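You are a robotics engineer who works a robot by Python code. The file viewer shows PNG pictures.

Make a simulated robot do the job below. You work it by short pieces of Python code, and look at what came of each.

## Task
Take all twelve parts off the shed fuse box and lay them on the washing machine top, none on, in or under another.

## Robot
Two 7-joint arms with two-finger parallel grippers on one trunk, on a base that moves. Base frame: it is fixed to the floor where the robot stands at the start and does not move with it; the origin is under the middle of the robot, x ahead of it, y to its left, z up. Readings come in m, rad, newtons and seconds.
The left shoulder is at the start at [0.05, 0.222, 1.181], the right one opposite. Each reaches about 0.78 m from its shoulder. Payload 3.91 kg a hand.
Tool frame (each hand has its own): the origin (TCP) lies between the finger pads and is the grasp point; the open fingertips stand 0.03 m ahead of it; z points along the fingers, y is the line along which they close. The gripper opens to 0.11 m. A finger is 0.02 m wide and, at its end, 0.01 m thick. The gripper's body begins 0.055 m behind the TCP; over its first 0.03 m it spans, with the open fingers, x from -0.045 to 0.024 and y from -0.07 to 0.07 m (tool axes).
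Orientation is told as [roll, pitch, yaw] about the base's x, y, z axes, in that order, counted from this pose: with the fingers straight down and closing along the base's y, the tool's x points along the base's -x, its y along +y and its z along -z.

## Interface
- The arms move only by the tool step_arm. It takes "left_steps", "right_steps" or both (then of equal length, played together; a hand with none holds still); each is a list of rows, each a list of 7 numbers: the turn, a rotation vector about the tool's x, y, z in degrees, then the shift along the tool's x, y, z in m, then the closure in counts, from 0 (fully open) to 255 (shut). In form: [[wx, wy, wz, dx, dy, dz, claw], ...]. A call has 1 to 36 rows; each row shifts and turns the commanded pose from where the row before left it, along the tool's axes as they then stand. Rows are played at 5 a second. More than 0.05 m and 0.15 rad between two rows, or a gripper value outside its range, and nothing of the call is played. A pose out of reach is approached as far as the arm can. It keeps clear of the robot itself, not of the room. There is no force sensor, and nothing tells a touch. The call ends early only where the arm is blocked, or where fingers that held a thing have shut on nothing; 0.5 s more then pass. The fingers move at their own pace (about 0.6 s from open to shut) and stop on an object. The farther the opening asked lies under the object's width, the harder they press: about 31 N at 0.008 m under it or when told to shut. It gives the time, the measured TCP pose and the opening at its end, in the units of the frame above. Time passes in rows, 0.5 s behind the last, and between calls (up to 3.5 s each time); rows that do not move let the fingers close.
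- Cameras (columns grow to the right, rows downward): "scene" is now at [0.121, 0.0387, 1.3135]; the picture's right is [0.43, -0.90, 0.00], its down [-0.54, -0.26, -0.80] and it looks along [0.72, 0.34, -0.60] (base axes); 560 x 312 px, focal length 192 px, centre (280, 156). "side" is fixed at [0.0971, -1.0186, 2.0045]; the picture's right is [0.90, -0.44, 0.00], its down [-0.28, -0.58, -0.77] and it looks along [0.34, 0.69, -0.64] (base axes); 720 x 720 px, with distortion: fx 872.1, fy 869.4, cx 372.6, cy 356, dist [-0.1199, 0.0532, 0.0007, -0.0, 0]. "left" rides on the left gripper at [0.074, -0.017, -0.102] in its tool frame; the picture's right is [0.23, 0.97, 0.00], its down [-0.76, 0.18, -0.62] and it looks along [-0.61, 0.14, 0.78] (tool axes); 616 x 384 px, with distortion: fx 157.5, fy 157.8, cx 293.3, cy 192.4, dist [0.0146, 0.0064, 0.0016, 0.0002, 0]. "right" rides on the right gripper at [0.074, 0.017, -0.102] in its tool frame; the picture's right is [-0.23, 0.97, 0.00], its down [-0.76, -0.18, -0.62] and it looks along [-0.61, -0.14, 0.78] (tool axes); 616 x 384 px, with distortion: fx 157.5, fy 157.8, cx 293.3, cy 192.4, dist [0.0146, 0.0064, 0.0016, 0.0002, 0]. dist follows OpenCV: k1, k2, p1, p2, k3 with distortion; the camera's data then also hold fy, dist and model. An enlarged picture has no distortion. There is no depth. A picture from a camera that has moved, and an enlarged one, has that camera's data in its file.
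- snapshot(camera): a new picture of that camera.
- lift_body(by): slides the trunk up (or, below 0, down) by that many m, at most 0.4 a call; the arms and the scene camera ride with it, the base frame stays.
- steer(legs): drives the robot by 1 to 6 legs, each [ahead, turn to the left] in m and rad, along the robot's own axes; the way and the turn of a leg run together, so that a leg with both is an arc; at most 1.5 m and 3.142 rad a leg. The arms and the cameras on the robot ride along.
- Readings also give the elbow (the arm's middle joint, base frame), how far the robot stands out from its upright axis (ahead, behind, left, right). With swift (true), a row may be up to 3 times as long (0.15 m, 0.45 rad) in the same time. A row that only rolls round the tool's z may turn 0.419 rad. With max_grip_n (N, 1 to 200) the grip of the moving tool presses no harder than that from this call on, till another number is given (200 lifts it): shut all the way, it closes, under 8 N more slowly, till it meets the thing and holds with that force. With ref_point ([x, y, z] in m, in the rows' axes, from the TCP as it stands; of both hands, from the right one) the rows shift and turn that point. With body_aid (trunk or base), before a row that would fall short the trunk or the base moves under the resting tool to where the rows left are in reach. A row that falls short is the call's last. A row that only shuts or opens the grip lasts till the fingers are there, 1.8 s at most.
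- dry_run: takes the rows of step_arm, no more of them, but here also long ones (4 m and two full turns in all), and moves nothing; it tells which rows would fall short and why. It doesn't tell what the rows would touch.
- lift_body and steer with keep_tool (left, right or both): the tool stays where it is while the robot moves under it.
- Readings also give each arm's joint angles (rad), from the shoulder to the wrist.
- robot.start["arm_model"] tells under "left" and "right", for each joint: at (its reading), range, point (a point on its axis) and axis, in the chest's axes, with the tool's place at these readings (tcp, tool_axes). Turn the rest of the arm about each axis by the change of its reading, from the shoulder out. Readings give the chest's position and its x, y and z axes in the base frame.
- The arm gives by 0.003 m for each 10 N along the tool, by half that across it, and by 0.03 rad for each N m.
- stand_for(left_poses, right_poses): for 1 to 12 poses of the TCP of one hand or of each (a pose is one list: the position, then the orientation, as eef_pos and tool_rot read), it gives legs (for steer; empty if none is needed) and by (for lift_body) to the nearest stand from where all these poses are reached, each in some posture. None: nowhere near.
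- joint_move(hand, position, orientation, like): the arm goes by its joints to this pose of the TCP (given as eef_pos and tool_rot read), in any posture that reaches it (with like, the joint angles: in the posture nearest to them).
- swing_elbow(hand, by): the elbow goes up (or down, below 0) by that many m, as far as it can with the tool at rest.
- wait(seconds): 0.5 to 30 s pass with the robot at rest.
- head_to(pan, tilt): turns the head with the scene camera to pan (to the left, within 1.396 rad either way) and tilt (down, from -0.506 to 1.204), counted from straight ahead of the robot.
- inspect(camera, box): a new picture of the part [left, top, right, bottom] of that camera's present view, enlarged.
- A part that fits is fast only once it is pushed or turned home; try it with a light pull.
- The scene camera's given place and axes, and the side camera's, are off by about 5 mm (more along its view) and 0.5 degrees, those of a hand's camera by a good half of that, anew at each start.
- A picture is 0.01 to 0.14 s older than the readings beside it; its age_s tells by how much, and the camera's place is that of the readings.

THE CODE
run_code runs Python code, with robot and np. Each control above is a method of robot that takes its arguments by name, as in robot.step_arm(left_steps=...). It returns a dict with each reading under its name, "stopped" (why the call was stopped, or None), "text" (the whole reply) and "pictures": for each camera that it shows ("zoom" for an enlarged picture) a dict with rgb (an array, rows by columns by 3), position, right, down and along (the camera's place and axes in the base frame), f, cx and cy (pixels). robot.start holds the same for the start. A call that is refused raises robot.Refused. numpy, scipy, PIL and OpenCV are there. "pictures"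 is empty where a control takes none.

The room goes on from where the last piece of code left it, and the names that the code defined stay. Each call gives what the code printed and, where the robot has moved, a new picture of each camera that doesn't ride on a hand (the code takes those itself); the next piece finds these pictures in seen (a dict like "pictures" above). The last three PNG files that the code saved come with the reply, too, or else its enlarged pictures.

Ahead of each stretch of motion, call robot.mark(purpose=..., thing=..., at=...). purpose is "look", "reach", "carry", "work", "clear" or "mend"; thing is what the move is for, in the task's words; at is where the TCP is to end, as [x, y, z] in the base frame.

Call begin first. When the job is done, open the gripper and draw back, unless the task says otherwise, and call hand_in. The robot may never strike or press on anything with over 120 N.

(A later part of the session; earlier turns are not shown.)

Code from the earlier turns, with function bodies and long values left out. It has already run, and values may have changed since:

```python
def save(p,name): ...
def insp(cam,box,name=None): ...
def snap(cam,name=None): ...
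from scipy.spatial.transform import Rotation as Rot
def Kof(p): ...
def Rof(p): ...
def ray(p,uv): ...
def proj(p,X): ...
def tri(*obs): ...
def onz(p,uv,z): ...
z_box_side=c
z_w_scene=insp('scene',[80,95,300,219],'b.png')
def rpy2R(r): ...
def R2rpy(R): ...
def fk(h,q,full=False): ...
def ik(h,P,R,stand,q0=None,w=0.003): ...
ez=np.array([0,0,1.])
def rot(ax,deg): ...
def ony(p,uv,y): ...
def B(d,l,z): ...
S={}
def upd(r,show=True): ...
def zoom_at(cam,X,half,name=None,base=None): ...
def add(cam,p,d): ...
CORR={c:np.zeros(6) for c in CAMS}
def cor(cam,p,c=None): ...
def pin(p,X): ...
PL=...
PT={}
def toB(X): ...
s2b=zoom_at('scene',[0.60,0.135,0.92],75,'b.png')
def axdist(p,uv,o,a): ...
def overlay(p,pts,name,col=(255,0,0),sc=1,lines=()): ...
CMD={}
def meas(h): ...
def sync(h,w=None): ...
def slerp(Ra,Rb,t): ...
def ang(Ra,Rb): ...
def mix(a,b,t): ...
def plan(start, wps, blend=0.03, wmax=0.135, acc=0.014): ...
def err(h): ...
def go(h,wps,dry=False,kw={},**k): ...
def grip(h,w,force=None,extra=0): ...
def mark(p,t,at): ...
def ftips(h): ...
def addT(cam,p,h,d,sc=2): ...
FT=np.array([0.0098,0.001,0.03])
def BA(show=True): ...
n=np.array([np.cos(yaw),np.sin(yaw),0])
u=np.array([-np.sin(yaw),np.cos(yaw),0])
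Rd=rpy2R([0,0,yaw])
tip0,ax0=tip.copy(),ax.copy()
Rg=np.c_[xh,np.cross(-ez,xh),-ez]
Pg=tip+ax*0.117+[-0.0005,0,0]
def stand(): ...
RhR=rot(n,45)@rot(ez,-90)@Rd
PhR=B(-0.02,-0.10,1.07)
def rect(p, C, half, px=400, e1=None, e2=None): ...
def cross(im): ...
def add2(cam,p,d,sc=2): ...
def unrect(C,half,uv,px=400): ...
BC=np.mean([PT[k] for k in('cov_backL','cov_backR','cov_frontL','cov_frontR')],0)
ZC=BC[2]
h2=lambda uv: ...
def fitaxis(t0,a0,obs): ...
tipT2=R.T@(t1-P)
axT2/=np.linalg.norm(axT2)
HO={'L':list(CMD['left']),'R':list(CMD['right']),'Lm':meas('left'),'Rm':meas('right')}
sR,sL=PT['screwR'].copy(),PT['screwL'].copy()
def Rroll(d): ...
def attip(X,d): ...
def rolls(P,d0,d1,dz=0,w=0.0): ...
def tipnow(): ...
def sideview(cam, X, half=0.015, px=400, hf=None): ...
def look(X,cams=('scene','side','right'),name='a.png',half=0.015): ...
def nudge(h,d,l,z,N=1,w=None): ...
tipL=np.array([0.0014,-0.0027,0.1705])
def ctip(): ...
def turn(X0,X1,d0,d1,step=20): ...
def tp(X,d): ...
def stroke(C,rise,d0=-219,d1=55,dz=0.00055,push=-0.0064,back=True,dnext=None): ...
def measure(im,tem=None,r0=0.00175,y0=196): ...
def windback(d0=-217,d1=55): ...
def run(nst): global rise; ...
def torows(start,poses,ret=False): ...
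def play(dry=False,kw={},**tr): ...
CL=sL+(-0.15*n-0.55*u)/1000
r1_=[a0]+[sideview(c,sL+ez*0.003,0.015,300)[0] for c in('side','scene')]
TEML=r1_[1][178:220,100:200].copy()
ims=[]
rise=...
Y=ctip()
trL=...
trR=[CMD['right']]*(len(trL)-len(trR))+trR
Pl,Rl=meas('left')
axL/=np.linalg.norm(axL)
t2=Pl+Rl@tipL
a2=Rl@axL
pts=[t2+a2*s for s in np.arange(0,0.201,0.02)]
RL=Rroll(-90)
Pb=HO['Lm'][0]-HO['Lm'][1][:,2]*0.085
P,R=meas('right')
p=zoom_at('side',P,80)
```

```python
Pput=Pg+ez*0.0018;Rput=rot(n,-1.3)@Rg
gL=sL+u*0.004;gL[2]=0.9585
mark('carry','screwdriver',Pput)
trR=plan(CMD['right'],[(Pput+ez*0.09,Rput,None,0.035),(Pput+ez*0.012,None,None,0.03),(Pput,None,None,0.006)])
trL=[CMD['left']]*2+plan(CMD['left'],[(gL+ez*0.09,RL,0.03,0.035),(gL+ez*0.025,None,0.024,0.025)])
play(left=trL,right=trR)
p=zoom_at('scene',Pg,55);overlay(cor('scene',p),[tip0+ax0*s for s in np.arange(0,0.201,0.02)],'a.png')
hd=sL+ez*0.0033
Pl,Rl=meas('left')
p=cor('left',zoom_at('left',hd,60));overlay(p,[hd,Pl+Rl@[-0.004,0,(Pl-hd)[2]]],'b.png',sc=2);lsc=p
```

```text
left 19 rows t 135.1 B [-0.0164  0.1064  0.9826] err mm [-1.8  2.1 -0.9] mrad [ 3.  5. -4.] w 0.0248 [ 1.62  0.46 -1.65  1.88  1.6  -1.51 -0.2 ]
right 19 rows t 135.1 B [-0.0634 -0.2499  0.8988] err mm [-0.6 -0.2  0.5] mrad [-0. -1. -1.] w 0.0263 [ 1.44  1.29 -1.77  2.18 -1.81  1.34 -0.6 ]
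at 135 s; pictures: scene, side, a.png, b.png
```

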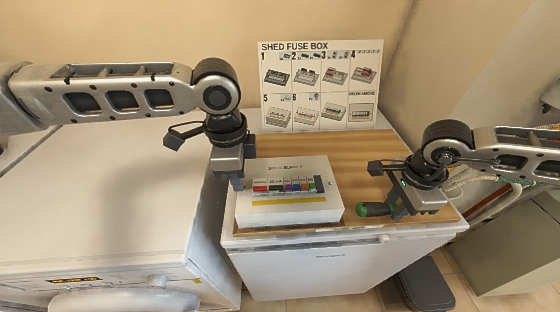

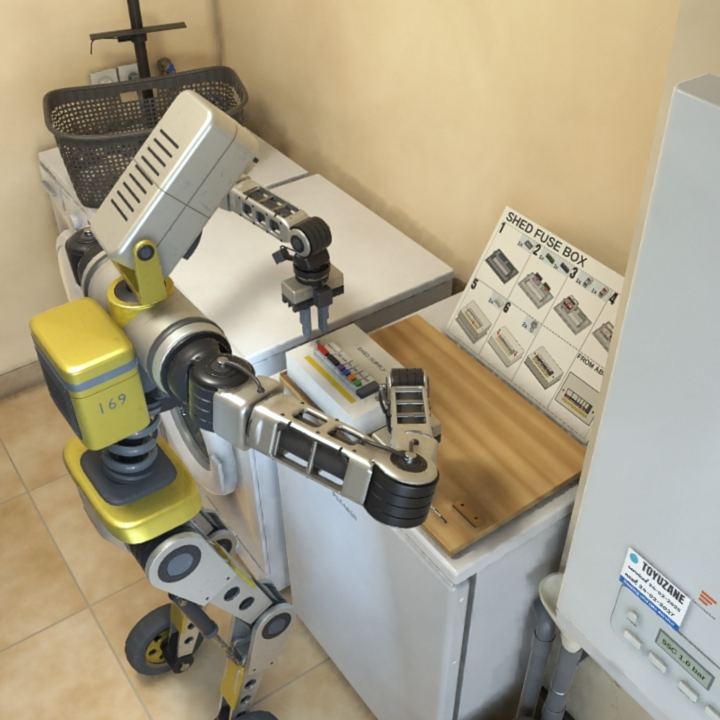

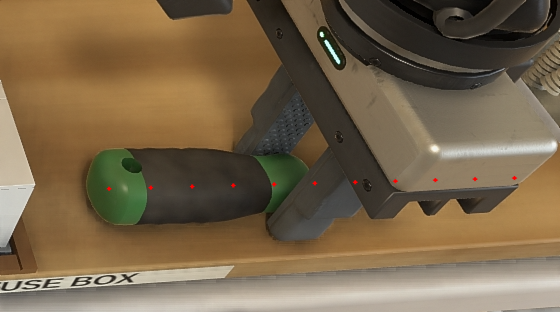

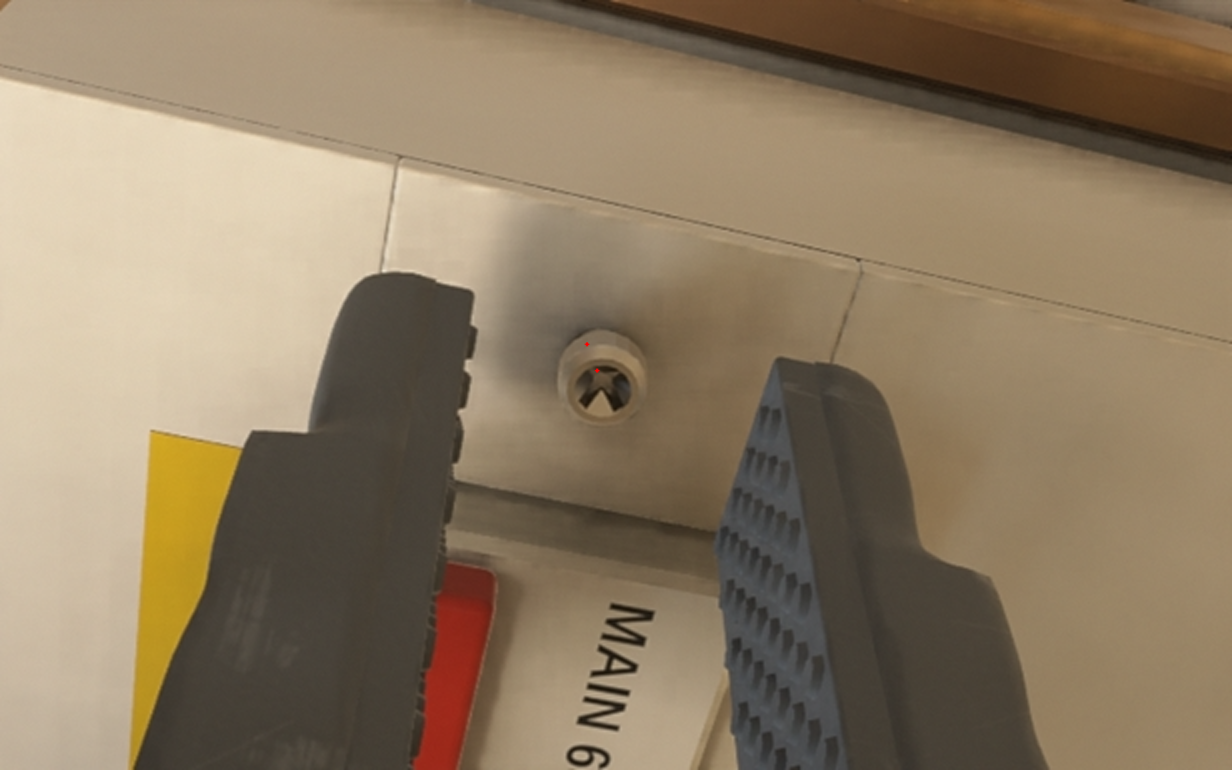

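```python
X=onz(lsc,h2((602,388)),hd[2]);print(toB(X),toB(hd), toB(onz(lsc,h2((150,430)),ZC)),toB(PT['yel_FL']))
CMD['left'][0]=CMD['left'][0]+np.array([-0.8,1.8,0])/1000
CMD['left'][1]=Rot.from_rotvec([0.002,0.0,-0.004]).as_matrix()@CMD['left'][1]
gL=(X+hd)/2+u*0.004;gL[2]=0.9585
mark('clear','screwdriver',Pput+ez*0.12)
grip('right',0.055)
RcR=rot(n,20)@rot(ez,-90)@Rd
PwR=B(-0.02,-0.29,1.02)
mark('reach','left cover screw',gL)
play(right=plan(CMD['right'],[(Pput+ez*0.06,None,None,0.03),(PwR,RcR,0.09,0.03)]),left=plan(CMD['left'],[(gL+ez*0.008,RL,0.022,0.012),(gL,None,None,0.005)]))
grip('left',0.0,force=20)
p=cor('left',zoom_at('left',hd,60,'a.png'))
zoom_at('side',hd,30,'b.png')
```

```text
[-0.014   0.0982  0.9332] [-0.015   0.1     0.9332] [-0.0595  0.0784  0.9257] [-0.0599  0.0811  0.9258]
right 1 rows t 135.7 B [-0.0642 -0.2502  0.8991] err mm [-1.3 -0.6  0.8] mrad [-0. -1. -1.] w 0.0546 [ 1.43  1.29 -1.77  2.18 -1.82  1.34 -0.6 ]
right 7 rows t 137.5 B [-0.0197 -0.2914  1.0213] err mm [ 0.5 -1.3  1.3] mrad [ 4. -2. -1.] w 0.0905 [ 1.59  1.45 -1.53  1.92 -1.24  1.45 -1.09]
left 7 rows t 137.5 B [-0.0138  0.1022  0.9588] err mm [ 0.9 -0.8  0.3] mrad [ 5.  4. -6.] w 0.0217 [ 1.57  0.45 -1.68  1.85  1.54 -1.47 -0.2 ]
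left 1 rows t 138.5 B [-0.0133  0.1025  0.9601] err mm [ 1.3 -0.4  1.6] mrad [-2.  6.  2.] w 0.008 [ 1.57  0.45 -1.68  1.86  1.55 -1.47 -0.19]
at 139 s; pictures: scene, side, a.png, b.png
```

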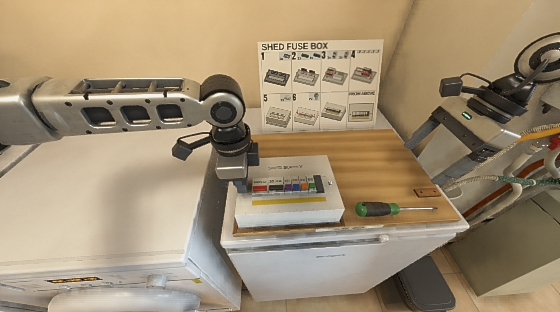

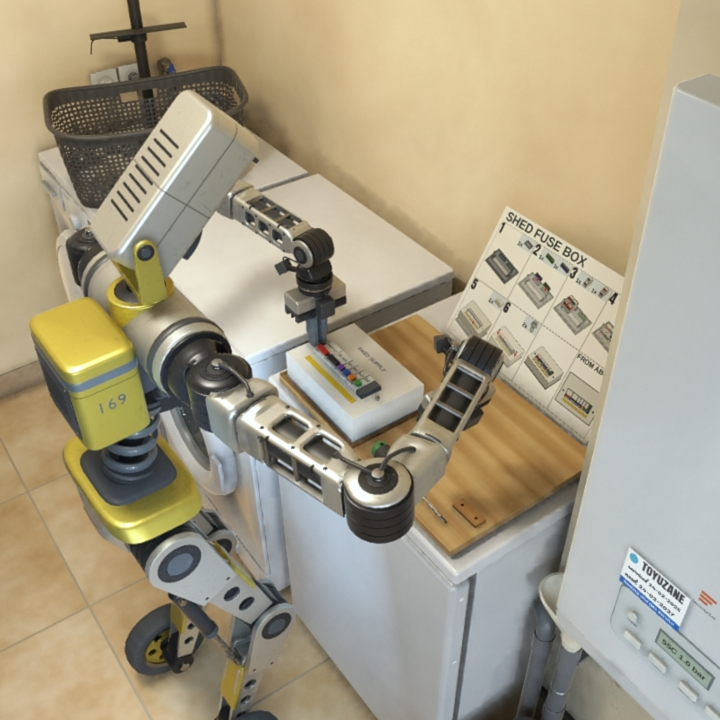

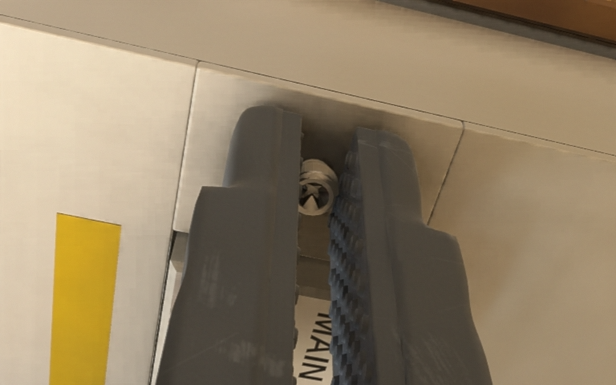

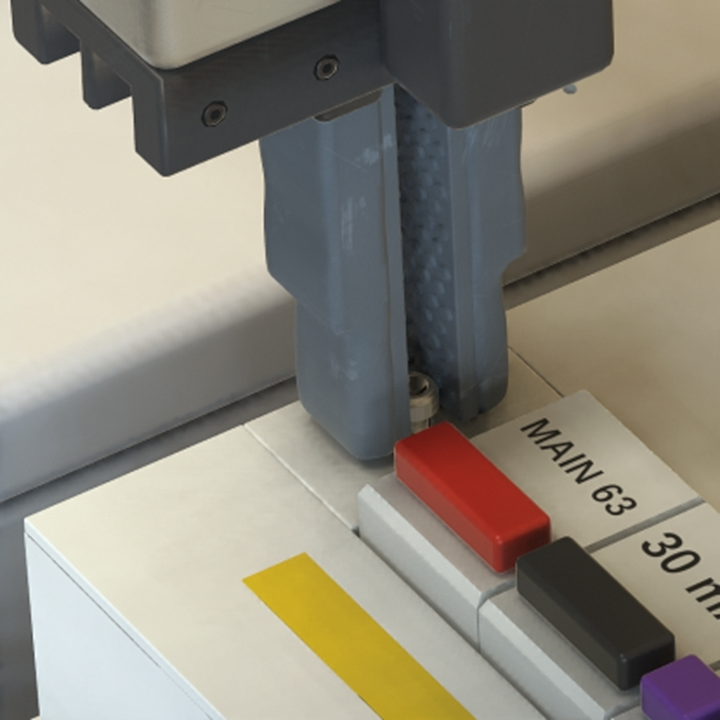

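```python
def wmlines(z,d0=-0.146,d1=0.44,l0=0.228,l1=0.825):
    c=[B(d0,l0,z),B(d1,l0,z),B(d1,l1,z),B(d0,l1,z)];return c
wa=cor('side',zoom_at('side',B(0.42,0.24,0.85),35,'a.png'))
wb=cor('scene',zoom_at('scene',B(0.42,0.24,0.85),30));overlay(wb,[],'b.png',sc=2)
wc=cor('scene',zoom_at('scene',B(-0.12,0.26,0.85),60));overlay(wc,[],'c.png',sc=2)
```

```text
at 139 s; pictures: a.png, b.png, c.png
```

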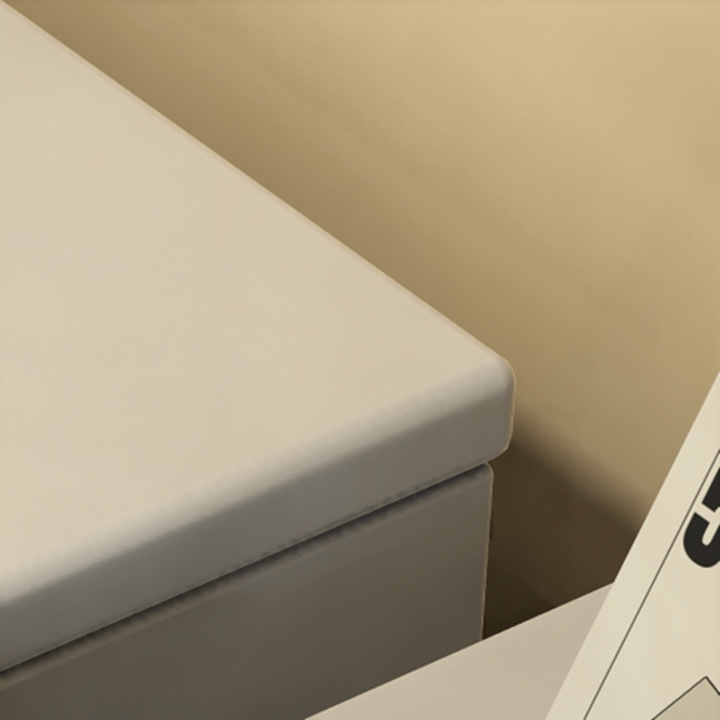

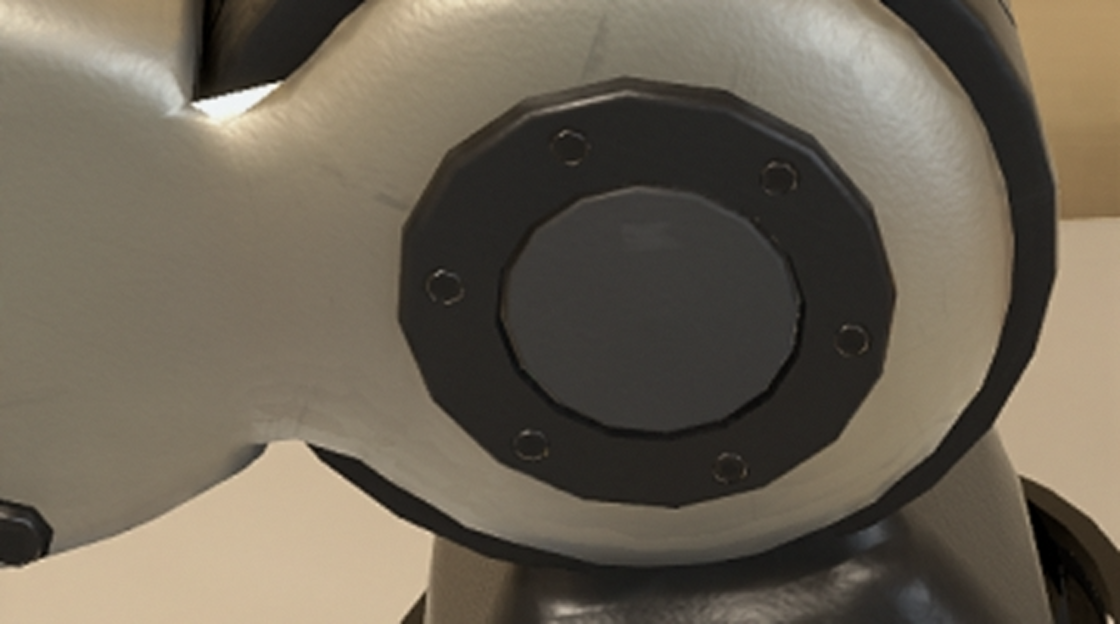

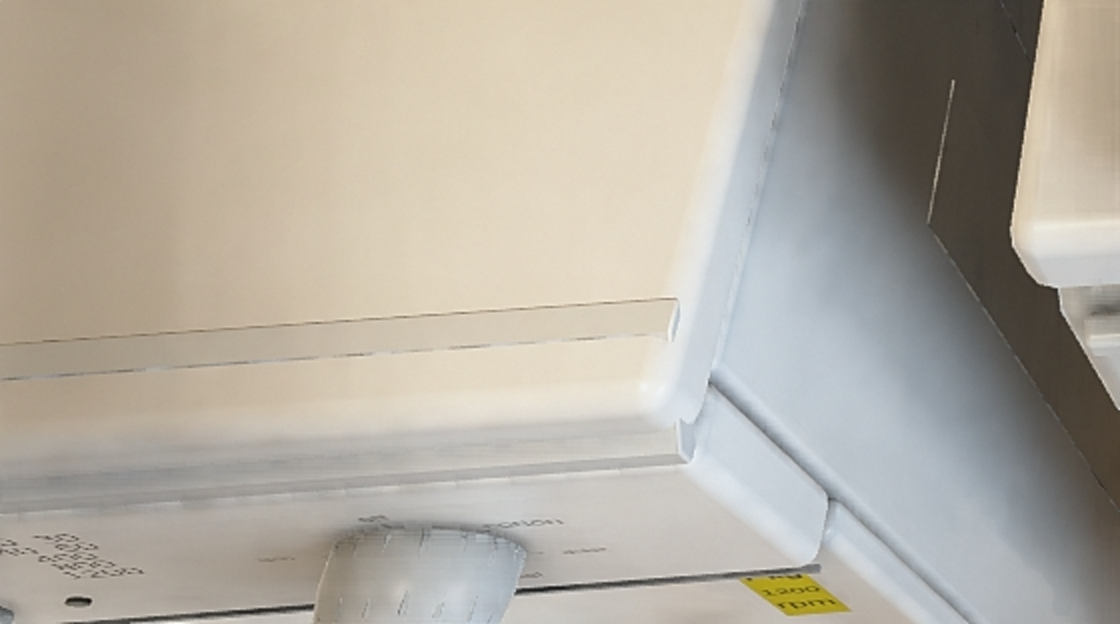

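```python
X=onz(wc,h2((677,298)),0.85);print(toB(X))
wd=cor('side',zoom_at('side',X,30));overlay(wd,[onz(wc,h2((677,298)),z) for z in(0.84,0.85,0.86)],'a.png')
we=cor('left',zoom_at('left',X,80));overlay(we,[onz(wc,h2((677,298)),z) for z in(0.84,0.85,0.86)],'b.png',sc=2)
print(proj(wd,[onz(wc,h2((677,298)),z) for z in(0.84,0.85,0.86)]))
wf=cor('scene',z_w_scene);im=overlay(wf,[onz(wc,h2((677,298)),z) for z in(0.84,0.85,0.86)],None,sc=5);save(im[1000:1450,1700:2300],'c.png')
```

```text
[-0.1127  0.2344  0.85  ]
[[422.0834 405.3904]
 [410.7852 382.6108]
 [399.3509 359.5569]]
at 139 s; pictures: a.png, b.png, c.png
```

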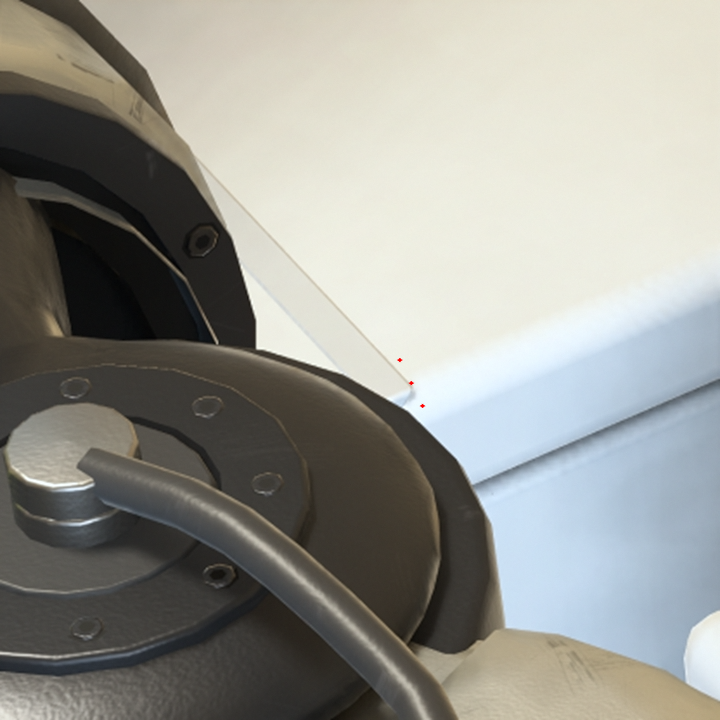

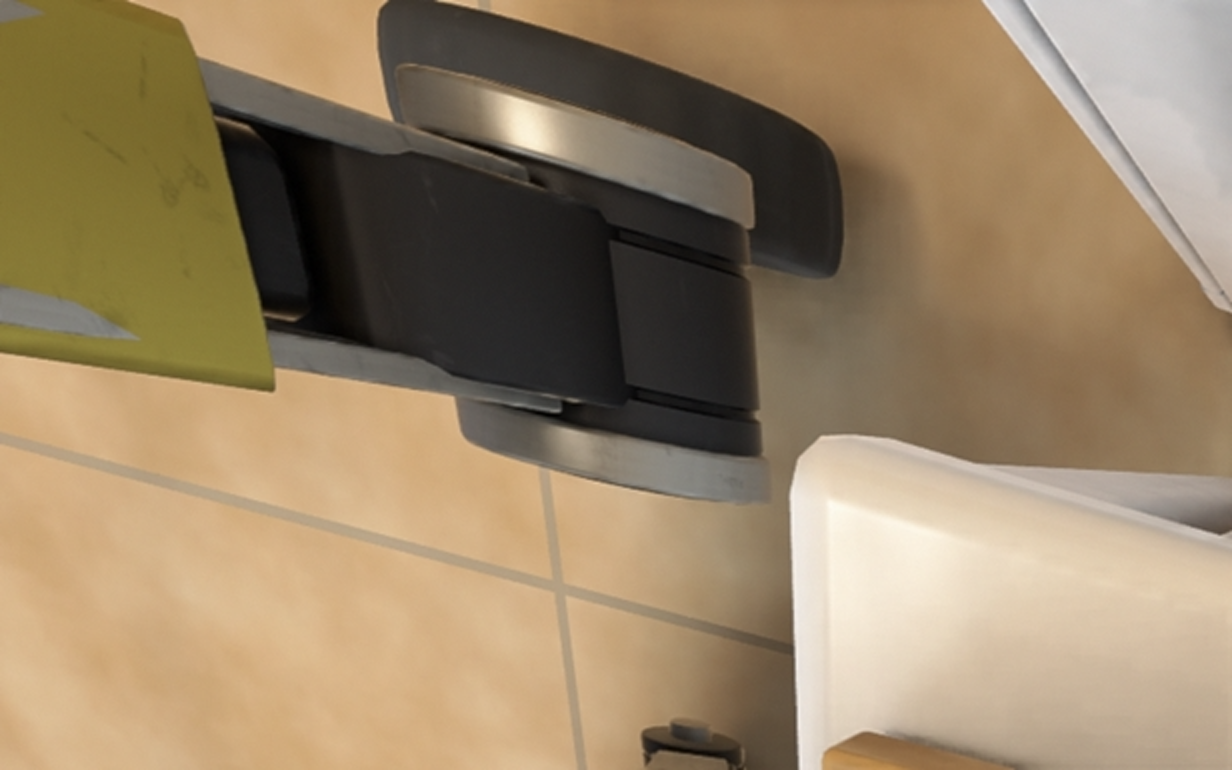

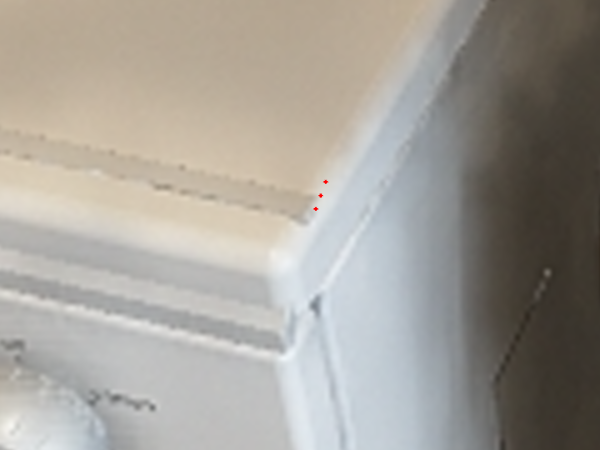

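```python
ZW=0.8475
mark('carry','left cover screw',B(0.02,0.66,ZW+0.03))
go('left',[(gL+ez*0.012,None,None,0.005),(gL+ez*0.03,None,None,0.02)])
Pl,Rl=meas('left');X=Pl+Rl@[-0.004,0,0.031]
o=look(X,('scene','side'))
for d,l,yw in[(0.02,0.68,-110),(0.10,0.64,-125),(-0.05,0.72,-90),(0.06,0.66,-110)]:
    R=Rroll(yw);R=R@rot([0,1,0],45)
    print(toB(BC+R[:,2]),*ik('left',B(d,l,ZW+0.01)-R[:,2]*0.03,R,stand(),S['left_joint angles']))
```

```text
left 5 rows t 139.8 B [-0.0135  0.1033  0.9891] err mm [0.9 0.3 0.6] mrad [-5.  3.  4.] w 0.0079 [ 1.62  0.46 -1.63  1.86  1.6  -1.52 -0.19]
[ 0.2418  0.6645 -0.7071] [ 1.5171  1.3144 -2.0871  1.485   0.6792 -1.0389 -1.2732] 6.693518971140104e-05 [0.2423 0.6284 1.1672]
[ 0.4056  0.5792 -0.7071] [ 1.5876  1.1418 -2.1993  1.3671  0.7212 -0.8518 -1.3884] 7.459672767239478e-05 [0.2924 0.6188 1.1726]
[-0.      0.7071 -0.7071] [ 1.471   1.3756 -2.0371  1.4433  0.7682 -1.2017 -1.1361] 5.787486753752649e-05 [0.224  0.6298 1.1656]
[ 0.2418  0.6645 -0.7071] [ 1.5723  1.1609 -2.1732  1.3812  0.7642 -1.0382 -1.2429] 6.23134333316704e-05 [0.287  0.6203 1.1709]
at 140 s; pictures: scene, side, a.png
```

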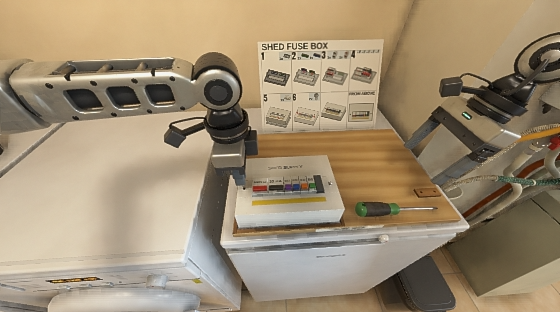

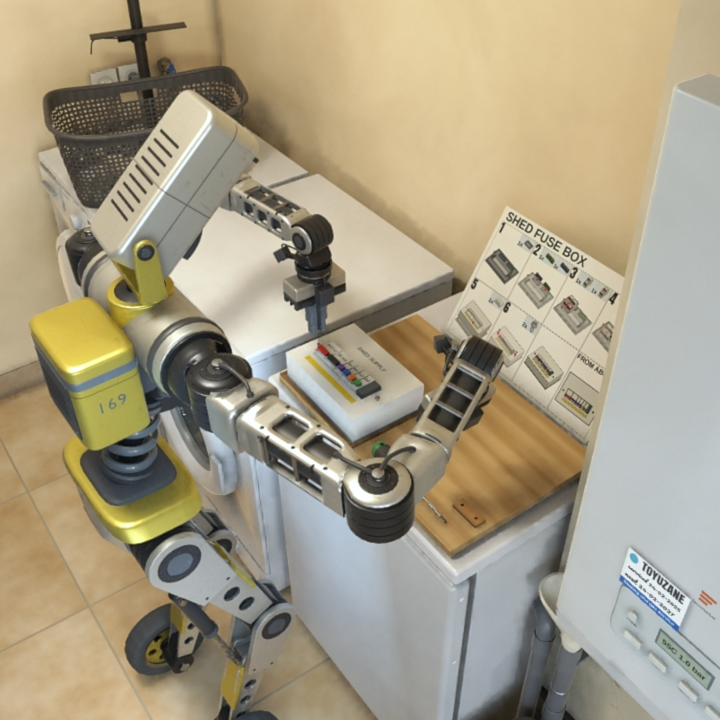

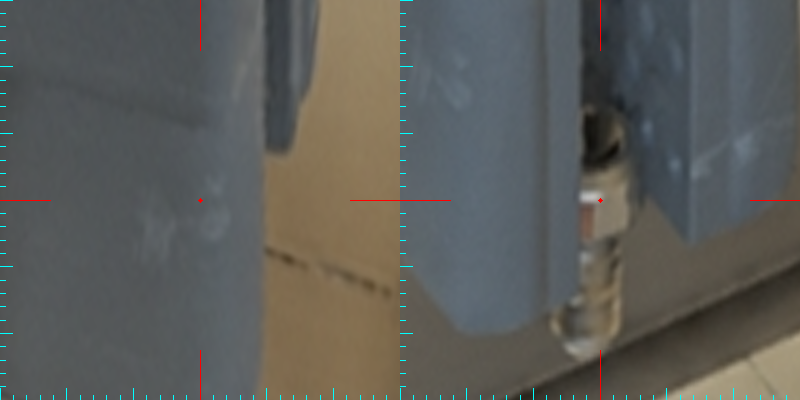

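```python
def screwpose(d,l,yw):
    R=Rroll(yw)@rot([0,1,0],48);P=B(d,l,0)-R[:,2]*0.035;P[2]=ZW+0.0326;return P,R
Ps1,Rs1=screwpose(0.16,0.62,-115)
mark('carry','left cover screw',Ps1)
wp=[(gL+ez*0.04+u*0.06,None,None,0.04),(Ps1+ez*0.05,Rs1,None,0.045),(Ps1+ez*0.008,None,None,0.025),(Ps1,None,None,0.005)]
go('left',wp,dry=True)
go('left',wp)
Pl,Rl=meas('left');X=Pl+Rl@[-0.004,0,0.035]
zoom_at('left',X,50,'a.png');zoom_at('scene',X,30,'b.png');zoom_at('side',X,30,'c.png')
```

```text
18 rows every row is in reach
left 18 rows t 143.9 B [0.1491 0.5956 0.8788] err mm [ 0.3 -0.8 -1.3] mrad [3. 3. 3.] w 0.0079 [ 1.44  0.86 -2.03  1.06  0.8  -1.02 -1.34]
at 144 s; pictures: scene, side, a.png, b.png, c.png
```

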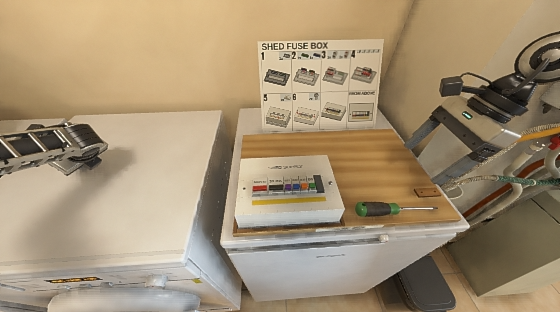

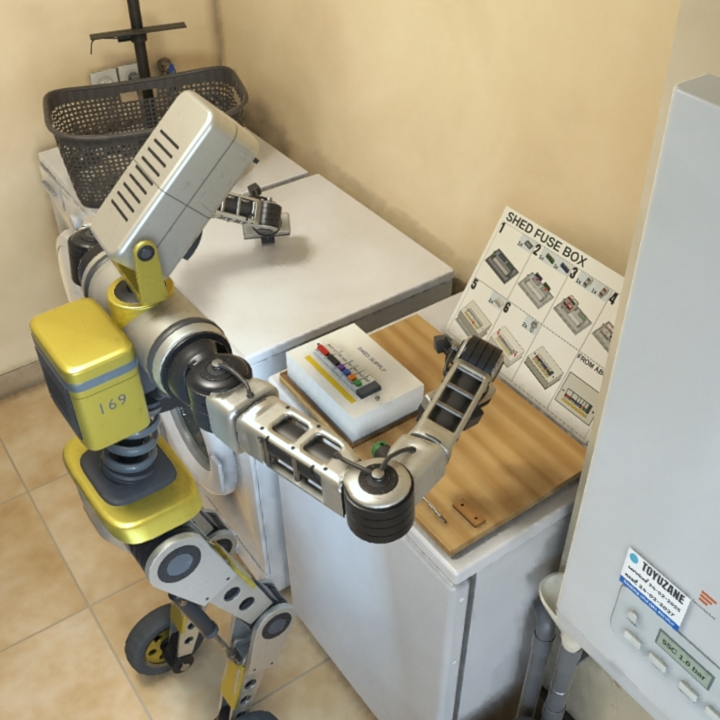

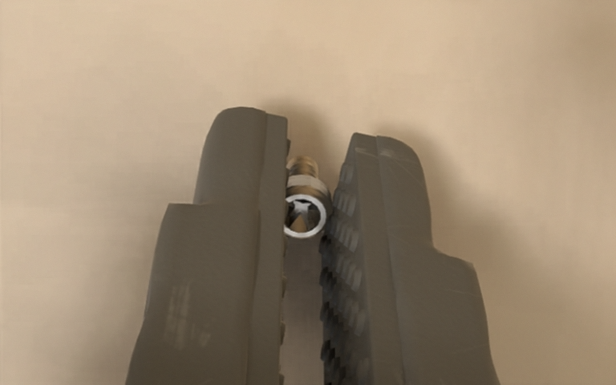

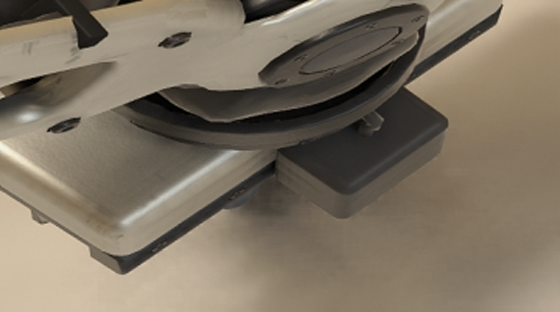

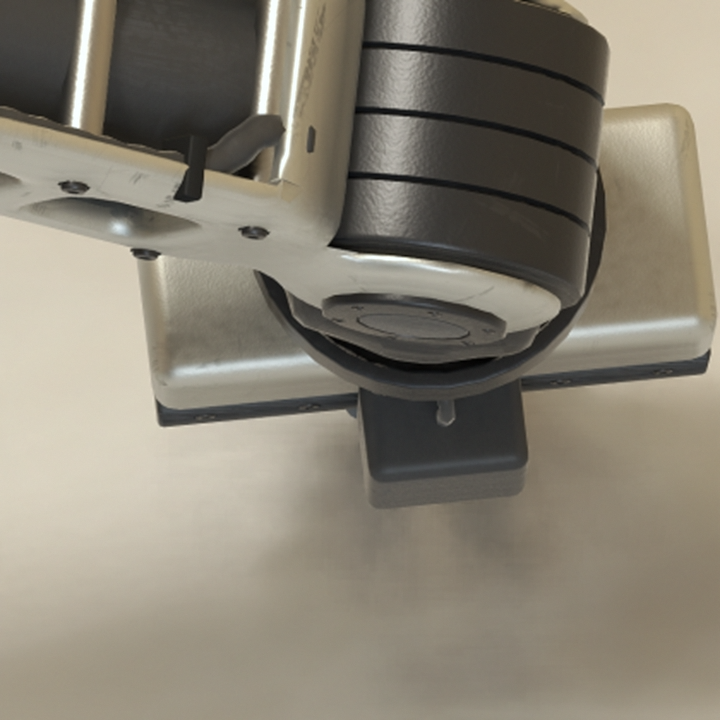

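```python
mark('clear','left cover screw',Ps1+ez*0.06)
grip('left',0.024)
zoom_at('left',X,50,'a.png')
hdR=sR+ez*0.0034
gR=sR+u*0.003+n*0.0003;gR[2]=0.9585
mark('reach','right cover screw',gR)
go('left',[(Ps1+ez*0.06,None,None,0.03),(B(0.0,0.15,1.025),RL,None,0.045),(gR+ez*0.06,RL,None,0.04),(gR+ez*0.022,None,0.022,0.02)])
Pl,Rl=meas('left')
p=cor('left',zoom_at('left',hdR,60));overlay(p,[hdR,Pl+Rl@[-0.004,0,(Pl-hdR)[2]]],'b.png',sc=2);lsc=p
zs1=cor('side',zoom_at('side',X,30));zc1=cor('scene',zoom_at('scene',X,30))
save(np.hstack([cross(rect(q,B(0.16,0.62,ZW+0.004),0.04)) for q in(zs1,zc1)]),'c.png')
```

```text
left 1 rows t 144.4 B [0.1492 0.5956 0.8787] err mm [ 0.4 -0.8 -1.4] mrad [3. 3. 3.] w 0.0241 [ 1.44  0.86 -2.03  1.06  0.8  -1.02 -1.34]
left 24 rows t 149.6 B [-0.0127 -0.0957  0.9813] err mm [1.6 1.3 0.8] mrad [2. 2. 3.] w 0.0241 [ 1.6  -0.22 -1.64  1.25  1.62 -1.51 -0.13]
at 150 s; pictures: scene, side, a.png, b.png, c.png
```

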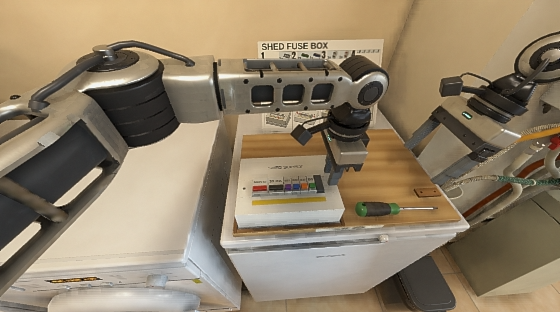

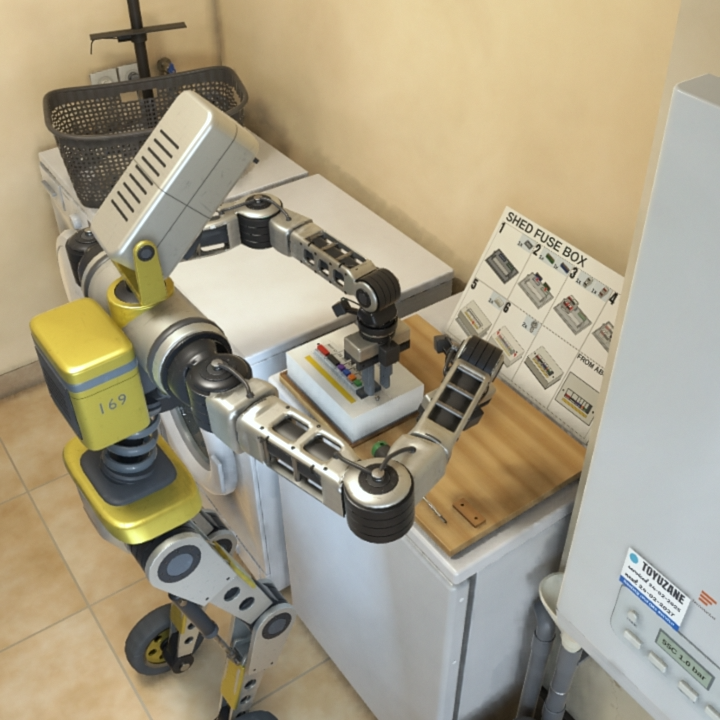

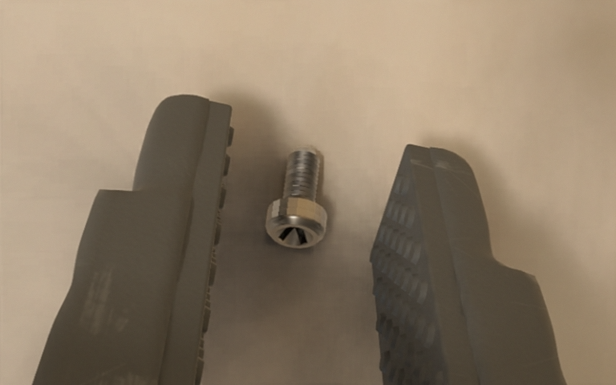

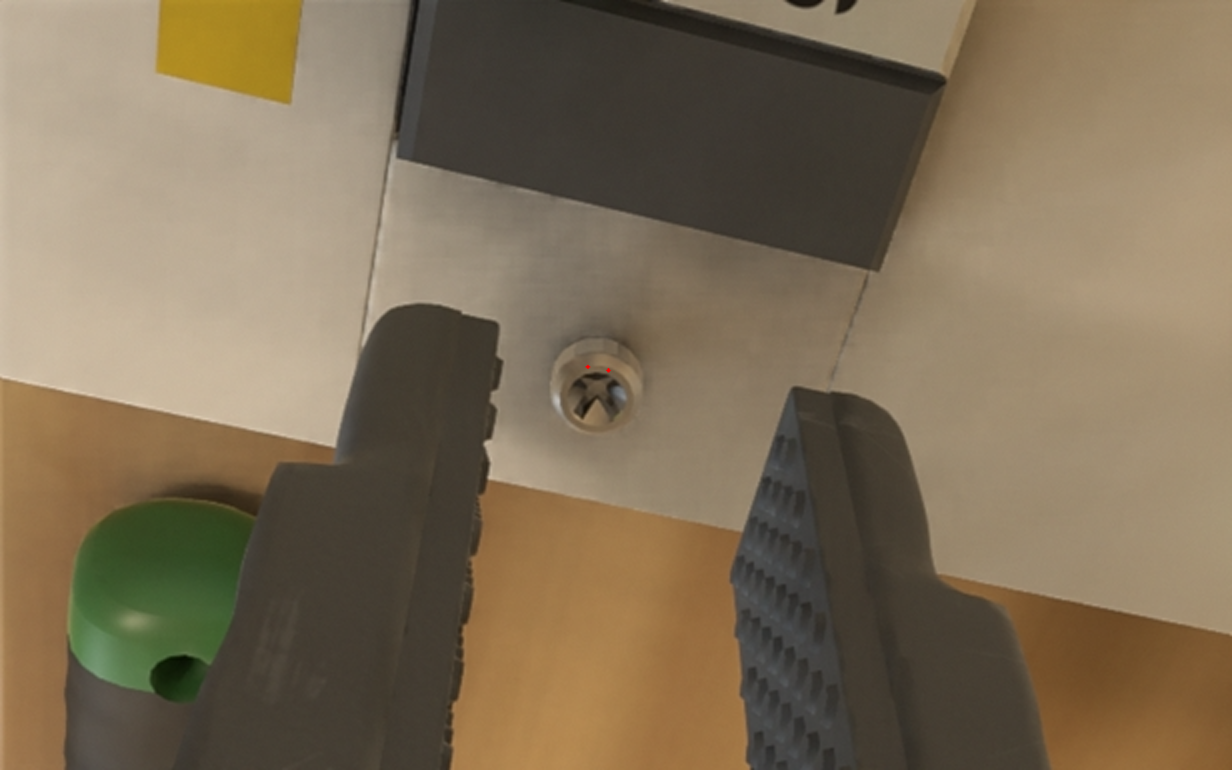

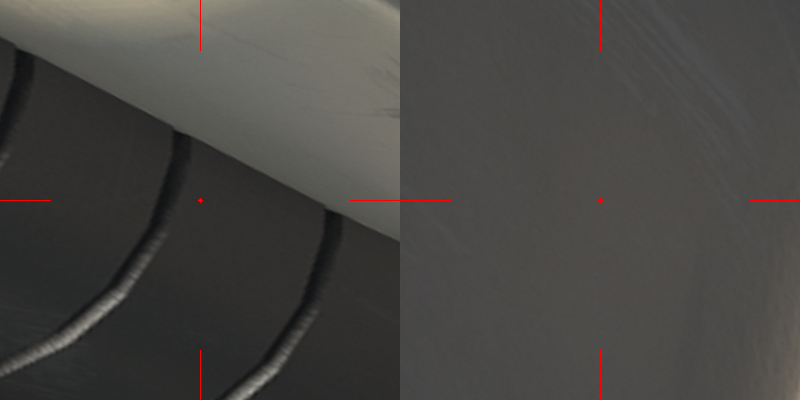

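```python
add2('left',zoom_at('left',hdR,60),{'yel_FR':(156,73),'yel_BR':(290,104)})
gR=gR-n*0.0008-u*0.0012
go('left',[(gR+ez*0.008,RL,0.022,0.012),(gR,None,None,0.005)])
grip('left',0.0,force=20)
assert 0.007<S['left_width']<0.0095
Ps2,Rs2=screwpose(0.115,0.70,-108)
mark('carry','right cover screw',Ps2)
go('left',[(gR+ez*0.012,None,None,0.005),(gR+ez*0.065,None,None,0.03),(B(0.0,0.16,1.02),None,None,0.045),(Ps2+ez*0.06,Rs2,None,0.045),(Ps2+ez*0.008,None,None,0.025),(Ps2,None,None,0.005)])
Pl,Rl=meas('left');X=Pl+Rl@[-0.004,0,0.035]
zoom_at('left',X,110,'a.png')
```

```text
left 4 rows t 150.7 B [-0.0144 -0.0999  0.9586] err mm [ 1.2 -1.8  0.1] mrad [2. 2. 5.] w 0.0241 [ 1.56 -0.23 -1.67  1.23  1.6  -1.48 -0.14]
left 1 rows t 151.7 B [-0.0148 -0.1001  0.9585] err mm [ 0.9 -2.1  0. ] mrad [2. 2. 3.] w 0.0081 [ 1.56 -0.23 -1.67  1.23  1.59 -1.48 -0.13]
left 28 rows t 158.3 B [0.1066 0.6757 0.8798] err mm [-0.4  0.4 -0.3] mrad [-6.  4.  3.] w 0.0081 [ 1.4   0.96 -2.    0.96  0.85 -0.96 -1.41]
at 158 s; pictures: scene, side, a.png
```

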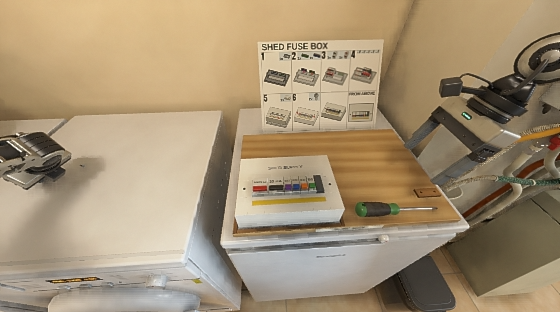

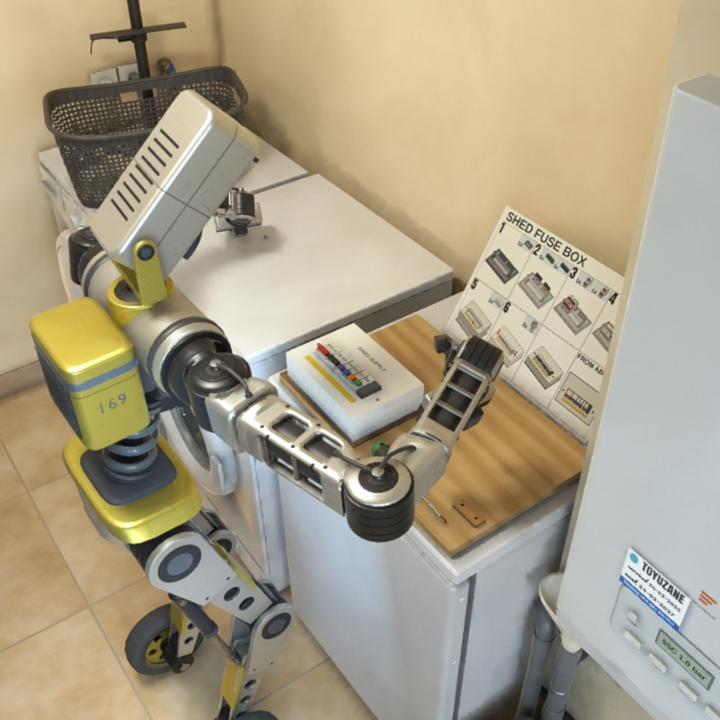

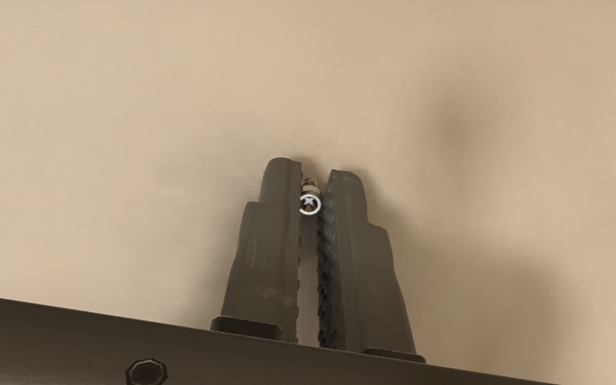

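```python
BA(False);print(CORR['left'],FT)
for k in PL[0][:4]: print(k,toB(PT[k]))
def ond(p,uv,axis,val):
    o,v=ray(p,uv);return o+v*(val-(o-BC)@axis)/(v@axis)
Zs=cor('side',z_box_side)
print('cover bottom',toB(ond(Zs,(328,617),u,-0.1155)),toB(ond(Zs,(643,457),u,-0.1155)))
print('lever',toB(tri((Zs,(182,177)),(cor('scene',s2b),(157,161)))[0]))
RcL=rot(n,-12)@Rroll(-90);RcR=rot(n,28)@Rroll(-90)
def covpose(d,l,dz,gap):
    cl=B(d,l+0.1155+gap,0.905+dz);cr=B(d,l-0.1155-gap,0.905+dz)
    return cl-RcL@[-0.0098,0,0.031],cr-RcR@[0.0098,0,0.031]
for a in[(0,0,0,0),(0,0,0.1,0),(0.085,0.375,0.1,0),(0.085,0.375,-0.018,0)]:
    PLc,PRc=covpose(*a)
    print(a);print('  ',*ik('left',PLc,RcL,stand(),[1.5,0.7,-1.6,1.7,1.6,-1.3,-0.5]));print('  ',*ik('right',PRc,RcR,stand(),S['right_joint angles']))
seq=[(0,0,0.06,0.02),(0,0,0,0),(0,0,0.1,0),(0.04,0.24,0.1,0),(0.085,0.375,0.03,0),(0.085,0.375,-0.02,0)]
print(robot.dry_run(left_steps=torows(CMD['left'],[[covpose(*a)[0],RcL,0.09] for a in seq]),right_steps=torows(CMD['right'],[[covpose(*a)[1],RcR,0.09] for a in seq]))['text'])
```

```text
[ 0.0017 -0.002   0.0078  0.0115 -0.0025 -0.0013] [0.0097 0.001  0.032 ]
cov_backL [0.081  0.1152 0.925 ]
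cov_backR [ 0.0809 -0.1157  0.925 ]
cov_frontL [-0.0803  0.115   0.925 ]
cov_frontR [-0.0799 -0.1156  0.9249]
cover bottom [-0.081  -0.1155  0.867 ] [ 0.0818 -0.1155  0.867 ]
lever [-0.0221  0.0776  0.9436]
(0, 0, 0, 0)
   [ 1.4579  0.6549 -1.6444  1.8881  1.5165 -1.2683 -0.372 ] 1.6467101893983932e-05 [0.4184 0.5435 1.1524]
   [ 1.4093  1.1031 -1.6716  1.9566 -1.3812  1.006  -0.8029] 3.5067931454000256e-05 [ 0.4991 -0.3248  1.1554]
(0, 0, 0.1, 0)
   [ 1.6412  0.6609 -1.5303  1.9033  1.7233 -1.4353 -0.3568] 1.4240219843970249e-05 [0.4182 0.545  1.2   ]
   [ 1.6165  1.1304 -1.5781  2.0005 -1.2222  1.2159 -0.7251] 2.6160592864068673e-05 [ 0.4952 -0.3297  1.1883]
(0.085, 0.375, 0.1, 0)
   [ 1.6172  1.0433 -1.507   1.0229  1.7466 -1.6797 -1.5992] 0.0001064520674279844 [0.3239 0.6074 1.1908]
   [ 1.6117 -0.1828 -1.5896  0.9007 -1.2924  1.1403 -0.5087] 0.00014179486204812463 [0.5685 0.0271 1.1933]
(0.085, 0.375, -0.018, 0)
   [ 1.3766  1.0192 -1.5375  0.9839  1.7704 -1.4214 -1.6693] 0.00011894635271474312 [0.3277 0.604  1.1491]
   [ 1.3813 -0.2183 -1.6612  0.8064 -1.3988  0.9888 -0.6026] 0.00016434606240074698 [0.5586 0.0353 1.1262]
every row is in reach
at 158 s; pictures: scene, side
```

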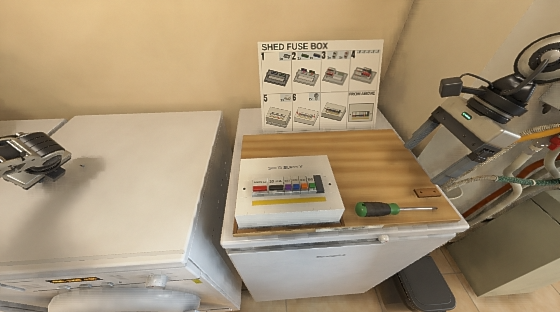

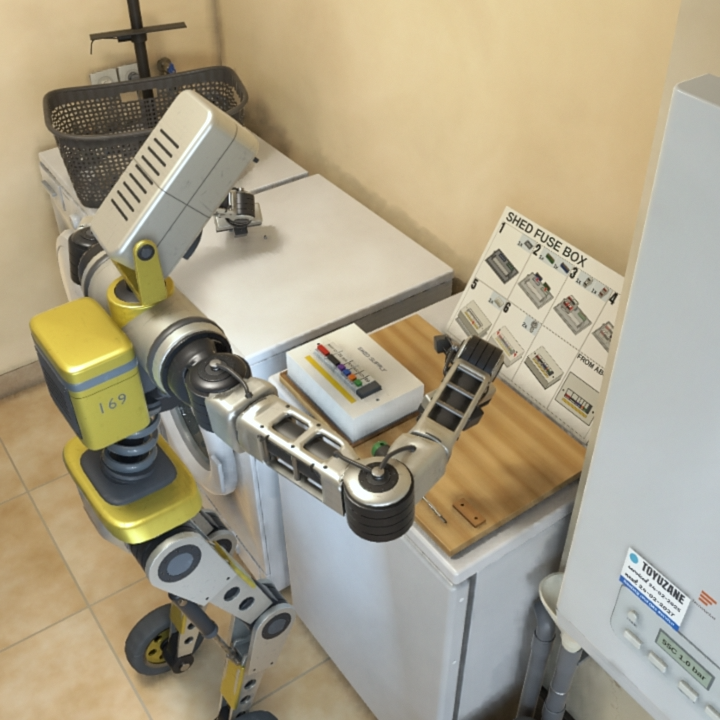

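```python
mark('clear','right cover screw',Ps2+ez*0.06)
grip('left',0.024)
zoom_at('left',X,50,'c.png')
CMD['right'][0]=CMD['right'][0]+np.array([0,-1.0,0.6])/1000
PLc,PRc=covpose(0,0,0,0.006);PLu,PRu=covpose(0,0,0.05,0.022)
mark('reach','cover',PLc)
trL=plan(CMD['left'],[(Ps2+ez*0.06,None,None,0.03),(PLu+u*0.02,RcL,0.09,0.045),(PLc,None,None,0.02)])
trR=plan(CMD['right'],[(PRu,RcR,0.09,0.03),(PRc,None,None,0.02)])
play(left=trL,right=[CMD['right']]*(len(trL)-len(trR))+trR)
def edges():
    Pl,Rl=meas('left');Pr,Rr=meas('right')
    print('L edge',toB(Pl+Rl@[-0.0098,0,0.031]),'R edge',toB(Pr+Rr@[0.0098,0,0.031]))
edges()
zoom_at('scene',B(0,0,0.92),100,'a.png');zoom_at('right',B(0,-0.115,0.905),130,'b.png')
```

```text
left 1 rows t 158.9 B [0.1066 0.6757 0.8798] err mm [-0.4  0.4 -0.3] mrad [-3.  4.  2.] w 0.024 [ 1.4   0.96 -2.    0.96  0.84 -0.96 -1.4 ]
left 19 rows t 163.0 B [-0.0011  0.1361  0.933 ] err mm [-0.8 -1.6 -0.3] mrad [ 5.  4. -1.] w 0.091 [ 1.5   0.66 -1.7   1.89  1.54 -1.24 -0.38]
right 19 rows t 163.0 B [ 0.0014 -0.1444  0.9262] err mm [ 1.3  0.5 -1.6] mrad [-2.  2. -2.] w 0.0905 [ 1.45  1.12 -1.72  1.95 -1.36  1.   -0.83]
L edge [-0.0012  0.1202  0.9046] R edge [ 0.0014 -0.1212  0.9034]
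at 163 s; pictures: scene, side, c.png, a.png, b.png
```

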